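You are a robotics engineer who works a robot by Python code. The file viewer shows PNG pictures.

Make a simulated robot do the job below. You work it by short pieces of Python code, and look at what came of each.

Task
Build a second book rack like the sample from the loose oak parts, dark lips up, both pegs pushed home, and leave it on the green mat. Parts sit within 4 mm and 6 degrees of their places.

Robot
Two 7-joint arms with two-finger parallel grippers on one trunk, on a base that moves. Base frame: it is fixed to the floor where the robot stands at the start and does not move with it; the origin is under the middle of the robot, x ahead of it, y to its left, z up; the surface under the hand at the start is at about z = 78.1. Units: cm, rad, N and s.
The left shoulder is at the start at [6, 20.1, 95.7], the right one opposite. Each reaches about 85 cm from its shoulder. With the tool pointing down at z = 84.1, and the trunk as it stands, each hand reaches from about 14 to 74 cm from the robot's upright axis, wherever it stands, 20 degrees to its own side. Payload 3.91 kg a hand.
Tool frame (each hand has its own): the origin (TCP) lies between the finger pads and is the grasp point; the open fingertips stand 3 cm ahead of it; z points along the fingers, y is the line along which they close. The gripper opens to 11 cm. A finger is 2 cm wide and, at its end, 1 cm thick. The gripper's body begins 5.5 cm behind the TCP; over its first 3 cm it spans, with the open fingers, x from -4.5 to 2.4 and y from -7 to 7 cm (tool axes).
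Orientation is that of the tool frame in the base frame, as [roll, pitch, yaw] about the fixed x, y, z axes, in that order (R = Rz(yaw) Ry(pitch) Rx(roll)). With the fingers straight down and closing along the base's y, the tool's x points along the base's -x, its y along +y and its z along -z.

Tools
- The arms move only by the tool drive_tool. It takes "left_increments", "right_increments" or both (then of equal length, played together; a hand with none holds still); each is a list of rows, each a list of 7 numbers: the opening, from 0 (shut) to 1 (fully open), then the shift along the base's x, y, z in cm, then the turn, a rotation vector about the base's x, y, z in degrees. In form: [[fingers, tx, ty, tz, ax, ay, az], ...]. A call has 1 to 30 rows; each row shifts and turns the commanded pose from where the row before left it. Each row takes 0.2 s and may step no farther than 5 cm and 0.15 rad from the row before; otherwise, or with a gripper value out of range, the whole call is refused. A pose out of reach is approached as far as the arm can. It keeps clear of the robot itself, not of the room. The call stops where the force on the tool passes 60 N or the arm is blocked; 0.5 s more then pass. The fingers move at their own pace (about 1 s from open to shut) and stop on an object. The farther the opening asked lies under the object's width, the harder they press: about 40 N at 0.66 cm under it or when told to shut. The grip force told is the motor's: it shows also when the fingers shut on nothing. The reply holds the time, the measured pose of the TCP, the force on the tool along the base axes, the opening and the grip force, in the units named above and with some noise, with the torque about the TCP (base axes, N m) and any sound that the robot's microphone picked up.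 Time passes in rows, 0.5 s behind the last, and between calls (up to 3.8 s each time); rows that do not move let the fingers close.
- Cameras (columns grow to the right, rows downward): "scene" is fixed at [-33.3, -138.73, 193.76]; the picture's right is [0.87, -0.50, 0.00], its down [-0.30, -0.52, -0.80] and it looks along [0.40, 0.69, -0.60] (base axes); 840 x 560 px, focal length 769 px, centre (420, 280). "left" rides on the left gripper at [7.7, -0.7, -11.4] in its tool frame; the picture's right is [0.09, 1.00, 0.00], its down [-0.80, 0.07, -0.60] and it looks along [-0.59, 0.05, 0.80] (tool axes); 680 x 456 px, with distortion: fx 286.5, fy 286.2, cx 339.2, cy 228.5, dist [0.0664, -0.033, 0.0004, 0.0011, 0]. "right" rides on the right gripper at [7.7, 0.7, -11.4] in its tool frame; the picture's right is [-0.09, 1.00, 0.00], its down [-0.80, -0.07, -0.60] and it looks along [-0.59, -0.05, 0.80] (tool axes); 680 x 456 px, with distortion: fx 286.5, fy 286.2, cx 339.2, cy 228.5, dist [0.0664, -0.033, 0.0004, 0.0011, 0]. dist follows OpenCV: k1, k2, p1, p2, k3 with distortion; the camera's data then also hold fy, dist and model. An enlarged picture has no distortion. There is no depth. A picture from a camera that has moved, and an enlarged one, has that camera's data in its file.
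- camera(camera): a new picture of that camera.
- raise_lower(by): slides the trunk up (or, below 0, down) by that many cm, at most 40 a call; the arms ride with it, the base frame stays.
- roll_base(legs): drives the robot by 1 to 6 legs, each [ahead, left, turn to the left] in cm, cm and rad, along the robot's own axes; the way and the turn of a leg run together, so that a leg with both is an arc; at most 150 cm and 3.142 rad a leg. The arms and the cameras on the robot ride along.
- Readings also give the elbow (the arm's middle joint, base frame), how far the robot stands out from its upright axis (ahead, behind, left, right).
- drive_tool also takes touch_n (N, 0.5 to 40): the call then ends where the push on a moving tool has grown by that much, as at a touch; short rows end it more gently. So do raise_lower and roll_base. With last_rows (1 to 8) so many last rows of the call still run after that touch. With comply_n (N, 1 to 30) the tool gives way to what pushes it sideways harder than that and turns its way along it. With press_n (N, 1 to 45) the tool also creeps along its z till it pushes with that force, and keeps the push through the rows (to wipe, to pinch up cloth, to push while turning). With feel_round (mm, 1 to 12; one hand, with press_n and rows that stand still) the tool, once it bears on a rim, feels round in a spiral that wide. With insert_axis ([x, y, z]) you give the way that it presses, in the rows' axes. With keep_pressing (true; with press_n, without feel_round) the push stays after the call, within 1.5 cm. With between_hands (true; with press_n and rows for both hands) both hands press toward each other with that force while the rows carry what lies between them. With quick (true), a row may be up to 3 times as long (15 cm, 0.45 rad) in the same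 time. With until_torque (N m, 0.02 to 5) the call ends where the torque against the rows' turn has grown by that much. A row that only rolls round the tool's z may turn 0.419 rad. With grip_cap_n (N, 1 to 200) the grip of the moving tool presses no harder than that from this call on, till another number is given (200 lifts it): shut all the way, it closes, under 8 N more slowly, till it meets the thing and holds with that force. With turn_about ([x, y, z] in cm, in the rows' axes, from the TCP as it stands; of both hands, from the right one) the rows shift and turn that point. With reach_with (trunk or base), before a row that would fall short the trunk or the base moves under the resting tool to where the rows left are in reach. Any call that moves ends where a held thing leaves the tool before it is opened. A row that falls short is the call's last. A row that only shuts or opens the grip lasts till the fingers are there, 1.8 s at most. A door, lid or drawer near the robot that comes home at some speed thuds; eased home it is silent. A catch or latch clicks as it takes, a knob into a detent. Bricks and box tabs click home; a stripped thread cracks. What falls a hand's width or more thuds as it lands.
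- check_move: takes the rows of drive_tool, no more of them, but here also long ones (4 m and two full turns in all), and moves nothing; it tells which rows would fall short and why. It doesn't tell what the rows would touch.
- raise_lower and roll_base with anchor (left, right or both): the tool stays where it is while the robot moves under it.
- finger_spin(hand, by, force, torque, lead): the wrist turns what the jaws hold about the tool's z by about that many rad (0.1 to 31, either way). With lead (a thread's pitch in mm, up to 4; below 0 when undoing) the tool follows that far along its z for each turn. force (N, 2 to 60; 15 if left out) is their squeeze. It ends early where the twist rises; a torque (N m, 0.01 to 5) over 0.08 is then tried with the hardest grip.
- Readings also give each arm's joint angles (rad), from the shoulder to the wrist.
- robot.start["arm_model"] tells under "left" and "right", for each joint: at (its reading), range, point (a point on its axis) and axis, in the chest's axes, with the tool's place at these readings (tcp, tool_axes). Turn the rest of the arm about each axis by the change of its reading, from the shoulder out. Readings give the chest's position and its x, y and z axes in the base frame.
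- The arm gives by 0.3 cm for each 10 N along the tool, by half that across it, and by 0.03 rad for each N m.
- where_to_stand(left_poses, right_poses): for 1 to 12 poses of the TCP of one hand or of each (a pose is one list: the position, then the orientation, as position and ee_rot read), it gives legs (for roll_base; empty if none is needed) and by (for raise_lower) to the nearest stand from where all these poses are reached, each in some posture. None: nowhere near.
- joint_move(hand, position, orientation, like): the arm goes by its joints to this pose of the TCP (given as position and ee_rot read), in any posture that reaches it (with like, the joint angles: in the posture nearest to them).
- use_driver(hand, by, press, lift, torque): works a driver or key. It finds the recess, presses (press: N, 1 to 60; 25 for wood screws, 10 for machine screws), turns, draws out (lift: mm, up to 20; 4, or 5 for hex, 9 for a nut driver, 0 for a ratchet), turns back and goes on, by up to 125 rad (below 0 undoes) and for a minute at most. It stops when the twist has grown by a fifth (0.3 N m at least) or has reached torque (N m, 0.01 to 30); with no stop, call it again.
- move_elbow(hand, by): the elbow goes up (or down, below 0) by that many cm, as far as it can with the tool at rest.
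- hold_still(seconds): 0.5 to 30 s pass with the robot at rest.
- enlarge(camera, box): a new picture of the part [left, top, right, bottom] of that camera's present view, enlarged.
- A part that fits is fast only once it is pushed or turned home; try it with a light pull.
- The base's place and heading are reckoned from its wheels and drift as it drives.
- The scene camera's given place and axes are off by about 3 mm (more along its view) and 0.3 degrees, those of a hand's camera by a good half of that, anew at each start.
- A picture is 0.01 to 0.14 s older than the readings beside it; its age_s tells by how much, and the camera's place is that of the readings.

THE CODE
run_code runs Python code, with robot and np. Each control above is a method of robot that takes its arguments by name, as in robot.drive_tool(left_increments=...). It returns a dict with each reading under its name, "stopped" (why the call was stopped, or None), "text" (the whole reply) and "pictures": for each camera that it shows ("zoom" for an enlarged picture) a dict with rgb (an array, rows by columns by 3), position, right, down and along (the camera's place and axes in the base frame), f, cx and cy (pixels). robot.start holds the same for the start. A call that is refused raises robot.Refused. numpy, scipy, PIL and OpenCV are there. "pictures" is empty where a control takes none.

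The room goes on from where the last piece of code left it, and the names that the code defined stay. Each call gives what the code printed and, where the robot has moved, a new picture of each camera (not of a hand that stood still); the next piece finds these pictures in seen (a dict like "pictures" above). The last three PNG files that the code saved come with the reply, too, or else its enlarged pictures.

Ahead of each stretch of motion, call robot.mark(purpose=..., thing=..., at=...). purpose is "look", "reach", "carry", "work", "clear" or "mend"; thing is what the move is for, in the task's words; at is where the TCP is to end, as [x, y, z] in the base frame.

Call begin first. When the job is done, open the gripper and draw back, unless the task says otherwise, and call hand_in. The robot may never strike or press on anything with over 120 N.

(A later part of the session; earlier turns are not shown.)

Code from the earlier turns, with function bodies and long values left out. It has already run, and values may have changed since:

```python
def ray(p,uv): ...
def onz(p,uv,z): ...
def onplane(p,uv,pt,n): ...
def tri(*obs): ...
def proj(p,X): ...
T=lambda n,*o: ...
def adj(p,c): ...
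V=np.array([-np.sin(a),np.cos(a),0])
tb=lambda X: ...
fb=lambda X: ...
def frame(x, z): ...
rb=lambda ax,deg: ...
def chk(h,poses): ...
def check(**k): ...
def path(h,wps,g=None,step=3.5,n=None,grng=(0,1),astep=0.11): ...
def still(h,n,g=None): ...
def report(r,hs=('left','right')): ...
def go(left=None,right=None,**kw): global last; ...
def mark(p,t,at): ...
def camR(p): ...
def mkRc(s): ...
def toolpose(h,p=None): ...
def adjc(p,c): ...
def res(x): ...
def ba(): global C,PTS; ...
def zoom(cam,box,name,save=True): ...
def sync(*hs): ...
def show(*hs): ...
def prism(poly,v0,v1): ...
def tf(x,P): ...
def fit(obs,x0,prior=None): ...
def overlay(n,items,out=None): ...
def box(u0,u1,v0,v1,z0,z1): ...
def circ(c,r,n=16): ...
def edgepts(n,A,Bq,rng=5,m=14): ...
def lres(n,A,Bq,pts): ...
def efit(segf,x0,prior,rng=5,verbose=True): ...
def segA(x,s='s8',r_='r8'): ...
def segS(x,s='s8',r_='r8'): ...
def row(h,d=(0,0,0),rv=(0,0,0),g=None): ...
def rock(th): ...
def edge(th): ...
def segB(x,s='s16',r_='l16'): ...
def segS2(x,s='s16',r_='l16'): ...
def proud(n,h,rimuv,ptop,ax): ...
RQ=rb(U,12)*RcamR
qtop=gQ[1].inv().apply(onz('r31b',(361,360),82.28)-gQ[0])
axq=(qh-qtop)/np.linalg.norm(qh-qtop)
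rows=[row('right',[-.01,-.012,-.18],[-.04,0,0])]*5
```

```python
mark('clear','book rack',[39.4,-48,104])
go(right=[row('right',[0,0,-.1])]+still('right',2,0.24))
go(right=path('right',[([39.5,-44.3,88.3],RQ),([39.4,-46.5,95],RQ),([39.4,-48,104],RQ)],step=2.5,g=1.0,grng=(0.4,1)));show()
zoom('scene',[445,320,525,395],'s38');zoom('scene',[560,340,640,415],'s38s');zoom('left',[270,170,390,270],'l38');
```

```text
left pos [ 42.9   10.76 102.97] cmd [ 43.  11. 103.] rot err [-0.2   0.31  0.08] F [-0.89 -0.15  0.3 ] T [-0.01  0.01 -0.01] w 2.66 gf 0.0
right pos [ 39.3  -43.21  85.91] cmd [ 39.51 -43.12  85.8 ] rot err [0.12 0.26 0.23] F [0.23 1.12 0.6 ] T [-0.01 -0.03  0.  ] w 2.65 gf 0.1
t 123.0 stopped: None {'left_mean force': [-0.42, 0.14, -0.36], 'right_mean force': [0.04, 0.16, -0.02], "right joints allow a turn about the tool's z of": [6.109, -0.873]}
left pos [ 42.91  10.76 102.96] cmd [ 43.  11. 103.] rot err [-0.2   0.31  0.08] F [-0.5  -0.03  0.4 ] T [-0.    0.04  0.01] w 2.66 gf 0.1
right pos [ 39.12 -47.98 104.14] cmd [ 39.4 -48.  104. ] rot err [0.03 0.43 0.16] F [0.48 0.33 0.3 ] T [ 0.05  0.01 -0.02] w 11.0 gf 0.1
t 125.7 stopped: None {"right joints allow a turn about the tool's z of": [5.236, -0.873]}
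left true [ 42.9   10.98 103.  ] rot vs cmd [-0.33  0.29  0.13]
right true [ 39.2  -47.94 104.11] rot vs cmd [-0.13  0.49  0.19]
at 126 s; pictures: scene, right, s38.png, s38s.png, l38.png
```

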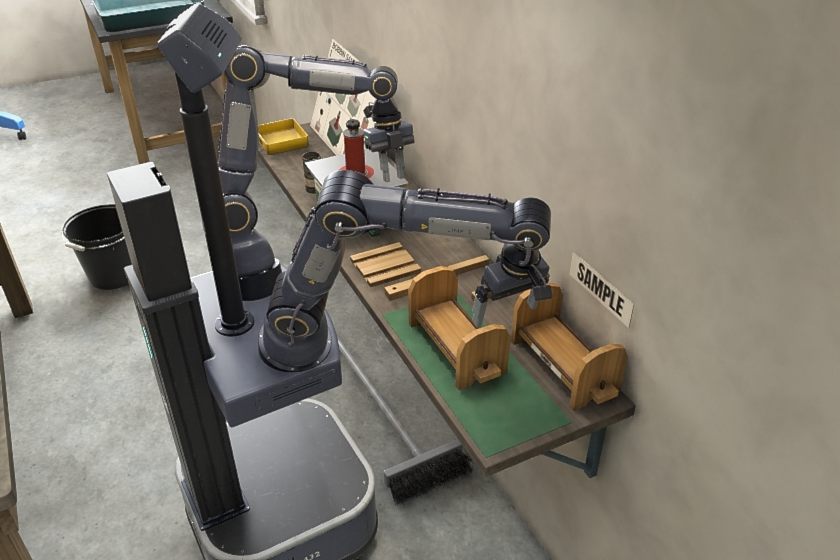

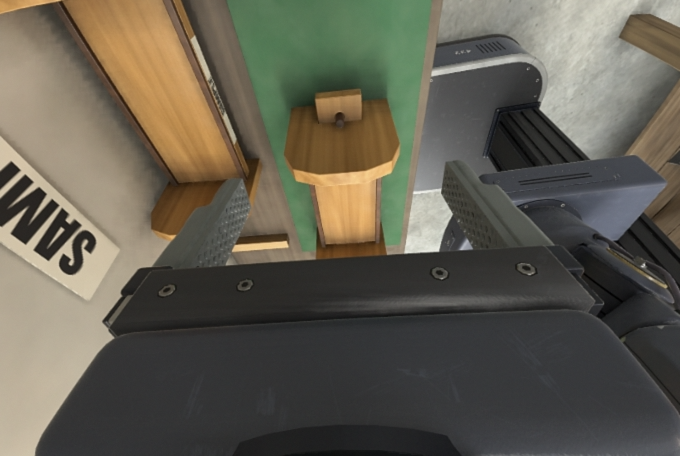

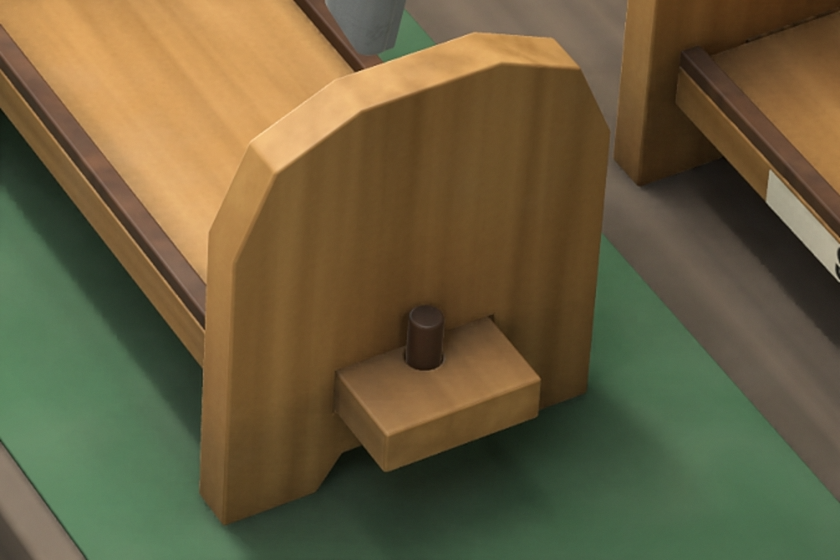

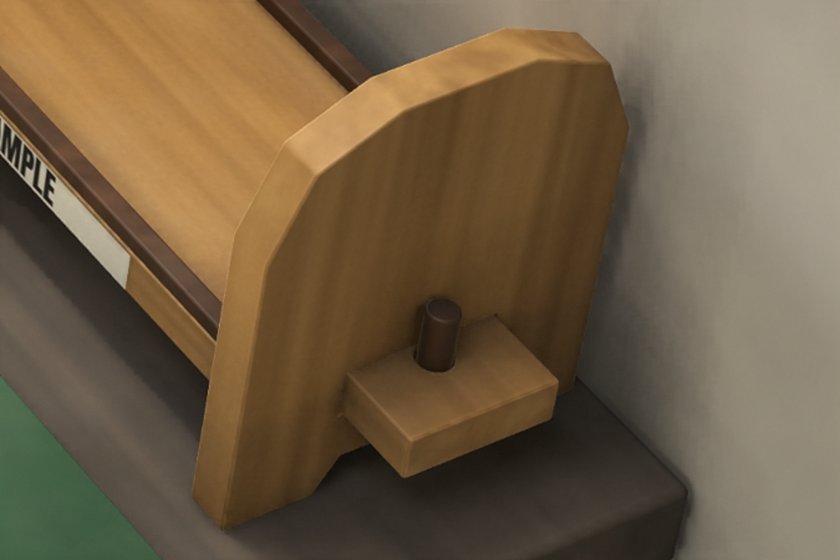

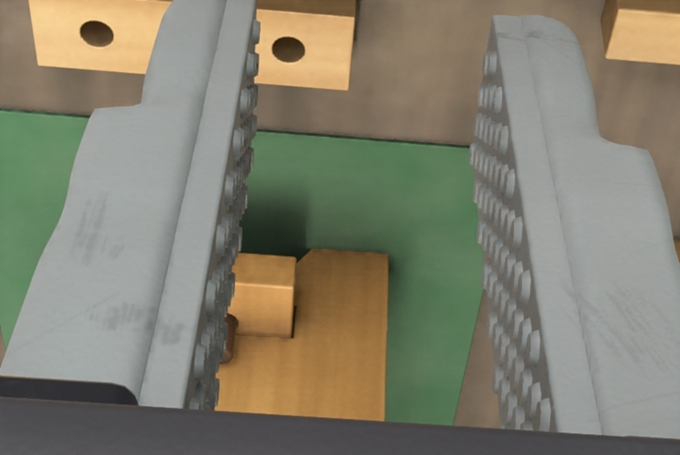

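```python
for n,h_,t_ in(('s38',(424,357),(426,316)),('s38s',(435,359),(442,310))):
    c=onz(n,h_,82.6);print(n,tb(onplane(n,t_,c,V)-c))
mark('clear','book rack',[43,11,103])
go(left=still('left',1,1.0))
zoom('left',[260,200,370,270],'l39');zoom('scene',[390,255,530,400],'s39');zoom('right',[260,70,430,265],'r39');
```

```text
s38 [-0.02  0.    1.57]
s38s [-0.09 -0.    1.88]
left pos [ 42.88  10.74 103.01] cmd [ 43.  11. 103.] rot err [-0.26  0.2   0.1 ] F [-0.46 -0.63 -1.1 ] T [ 0.01 -0.01 -0.05] w 10.99 gf 0.1
right pos [ 39.13 -48.02 104.13] cmd [ 39.4 -48.  104. ] rot err [0.03 0.43 0.16] F [-0.34 -1.02  0.5 ] T [ 0.01 -0.01  0.04] w 11.0 gf 0.0
t 126.8 stopped: None {'left_mean force': [-0.12, 0.07, 0.25], 'right_mean force': [0.01, -0.07, -0.09], "left joints allow a turn about the tool's z of": [2.618, -4.363]}
at 127 s; pictures: scene, left, l39.png, s39.png, r39.png
```

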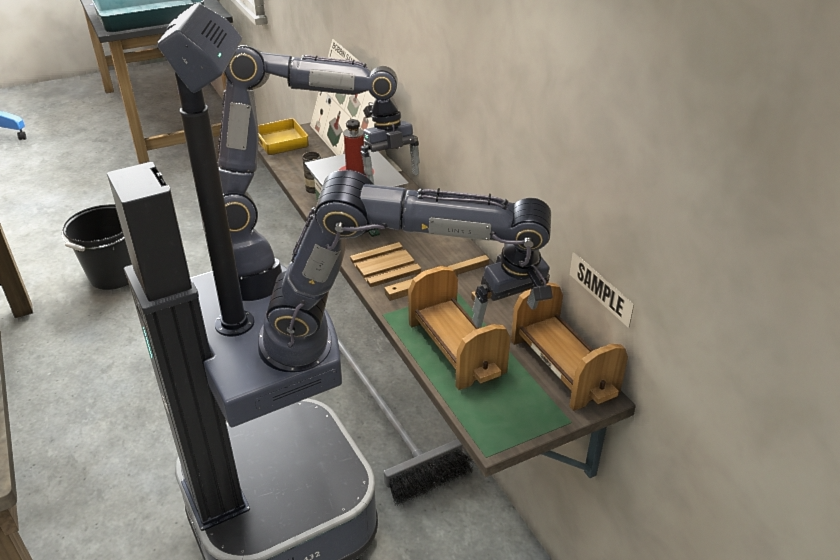

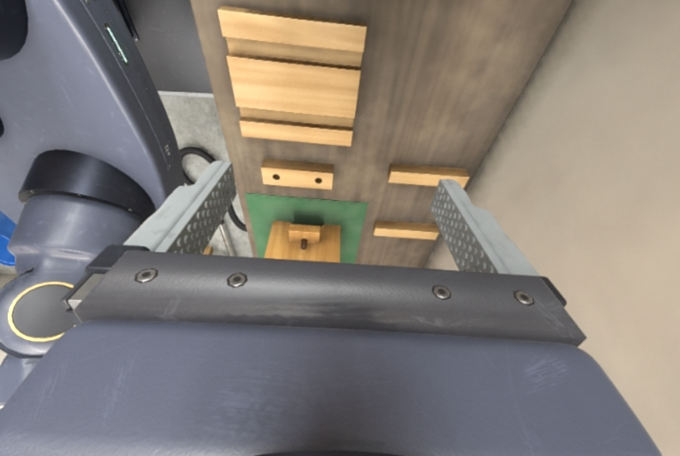

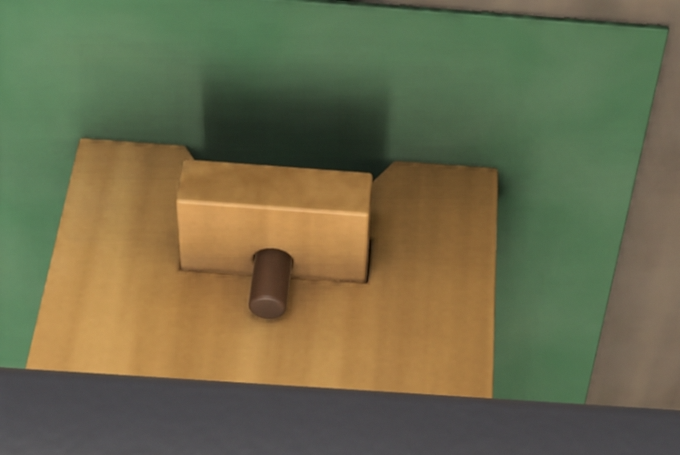

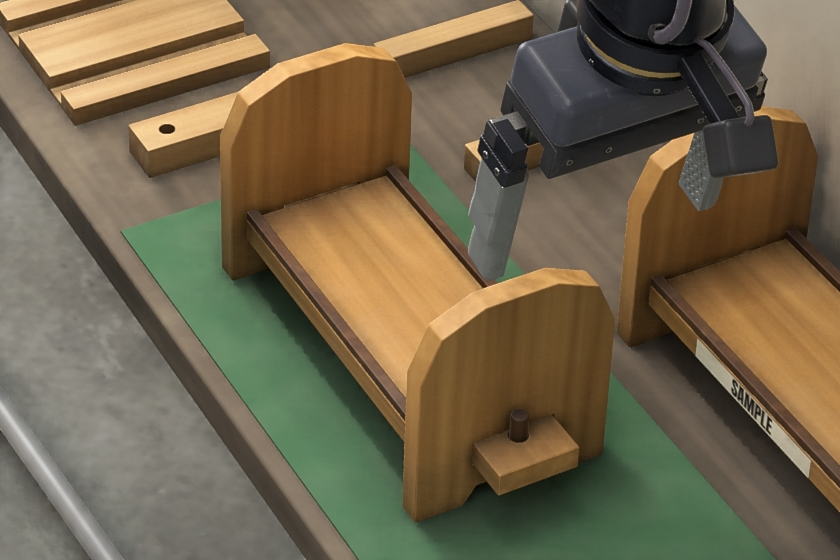

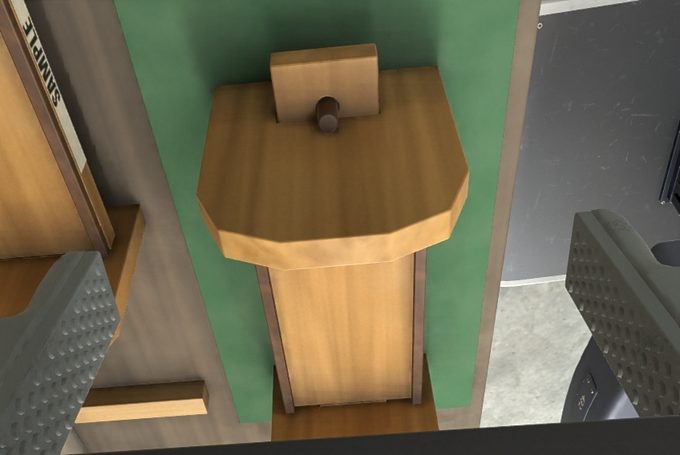

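```python
zoom('scene',[470,356,506,384],'s40');zoom('scene',[586,375,622,403],'s40s');zoom('left',[283,221,327,255],'l40');
```

```text
at 127 s; pictures: s40.png, s40s.png, l40.png
```

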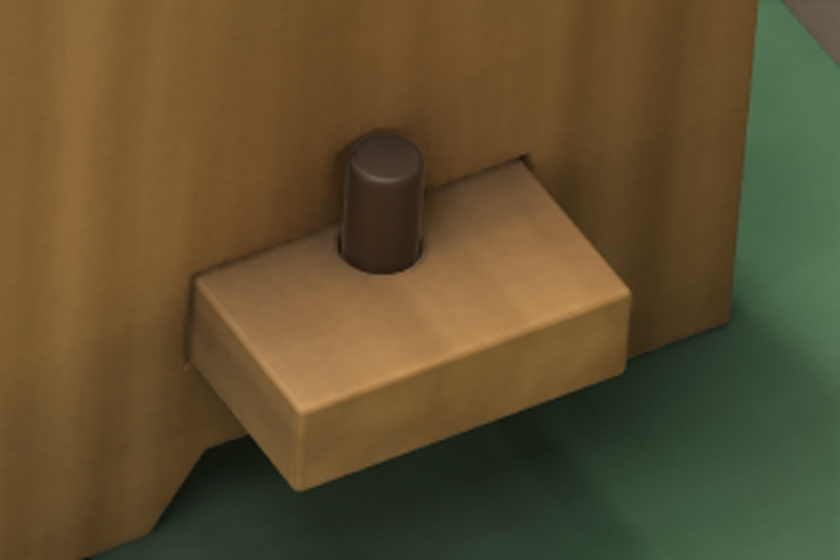

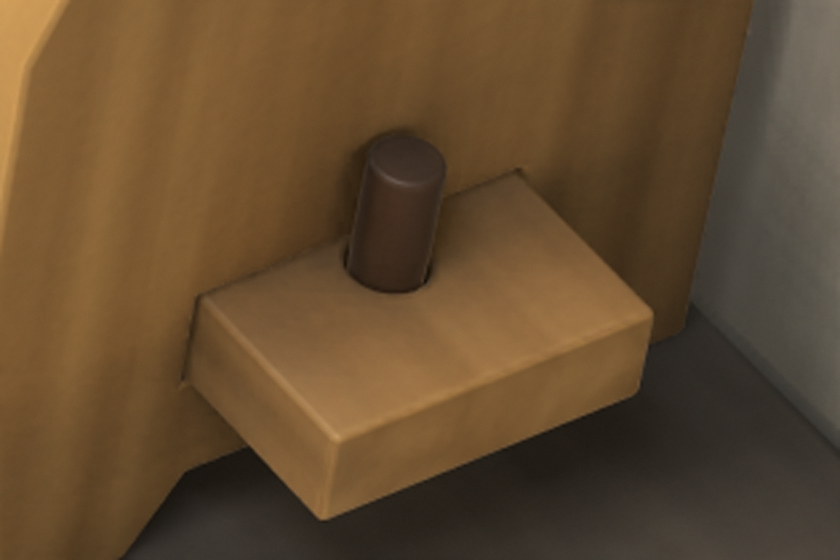

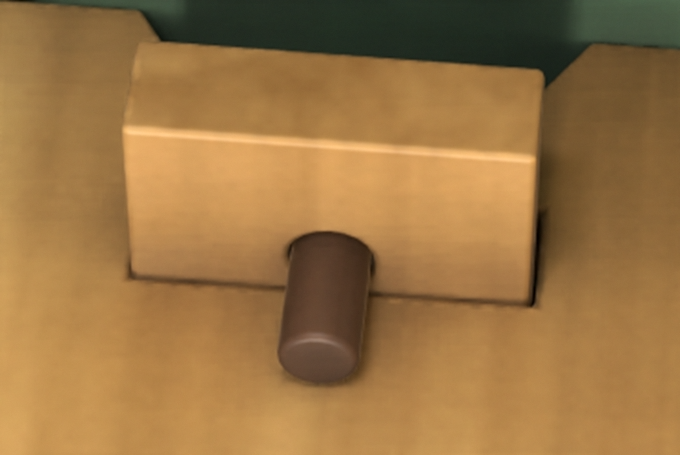

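```python
for n,h_,t_ in(('s40',(380,245),(386,157)),('s40s',(388,265),(406,161)),('l40',(331,260),(320,358))):
    c=onz(n,h_,82.6);print(n,tb(c),tb(onplane(n,t_,c,V)-c))
xA=fit([('s38',[-6,-.75,0],(224,525)),('s38',[-6,.75,0],(200,494)),('s38',[6,-.75,0],(587,392)),('s38',[6,-.75,10],(610,131)),('s38',[-6,.75,10],(209,236)),('s38',[-4.8,.75,12.8],(249,144)),('s38',[4.8,.75,12.8],(555,38)),('s38',[2.2,.75,14],(475,32)),
('r39',[6,-.75,0],(214,86)),('r39',[-6,-.75,0],(438,67)),('r39',[-6,-.75,10],(469,171)),('r39',[6,-.75,10],(196,194))],[39.3,-40.7,78.1,0,0,0])
xB=fit([('s39',[-6,-.75,0],(233,280)),('s39',[-6,.75,0],(222,266)),('s39',[-6,.75,10],(219,131)),('s39',[6,-.75,10],(412,93)),('s39',[-4.8,.75,12.8],(237,92)),('s39',[2.2,.75,14],(344,43)),('l39',[-6,.75,0],(80,139)),('l39',[6,.75,0],(498,168))],[39.3,-18.2,78.1,0,0,0])
```

```text
s40 [ 39.14 -41.96  82.6 ] [0.   0.   1.56]
s40s [ 57.17 -57.65  82.6 ] [-0.04 -0.    1.84]
l40 [ 39.11 -16.89  82.6 ] [ 0.02 -0.    1.54]
pose [ 39.36 -40.46  77.9 ] [ 0.38 -0.2   0.16] rms 1.5445906229577617
pose [ 39.16 -18.09  78.25] [0.03 0.05 0.12] rms 1.2049090372968871
at 127 s; pictures: none, as the robot has not moved
```

Request:
hand_in()

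```text
Handed in.
```

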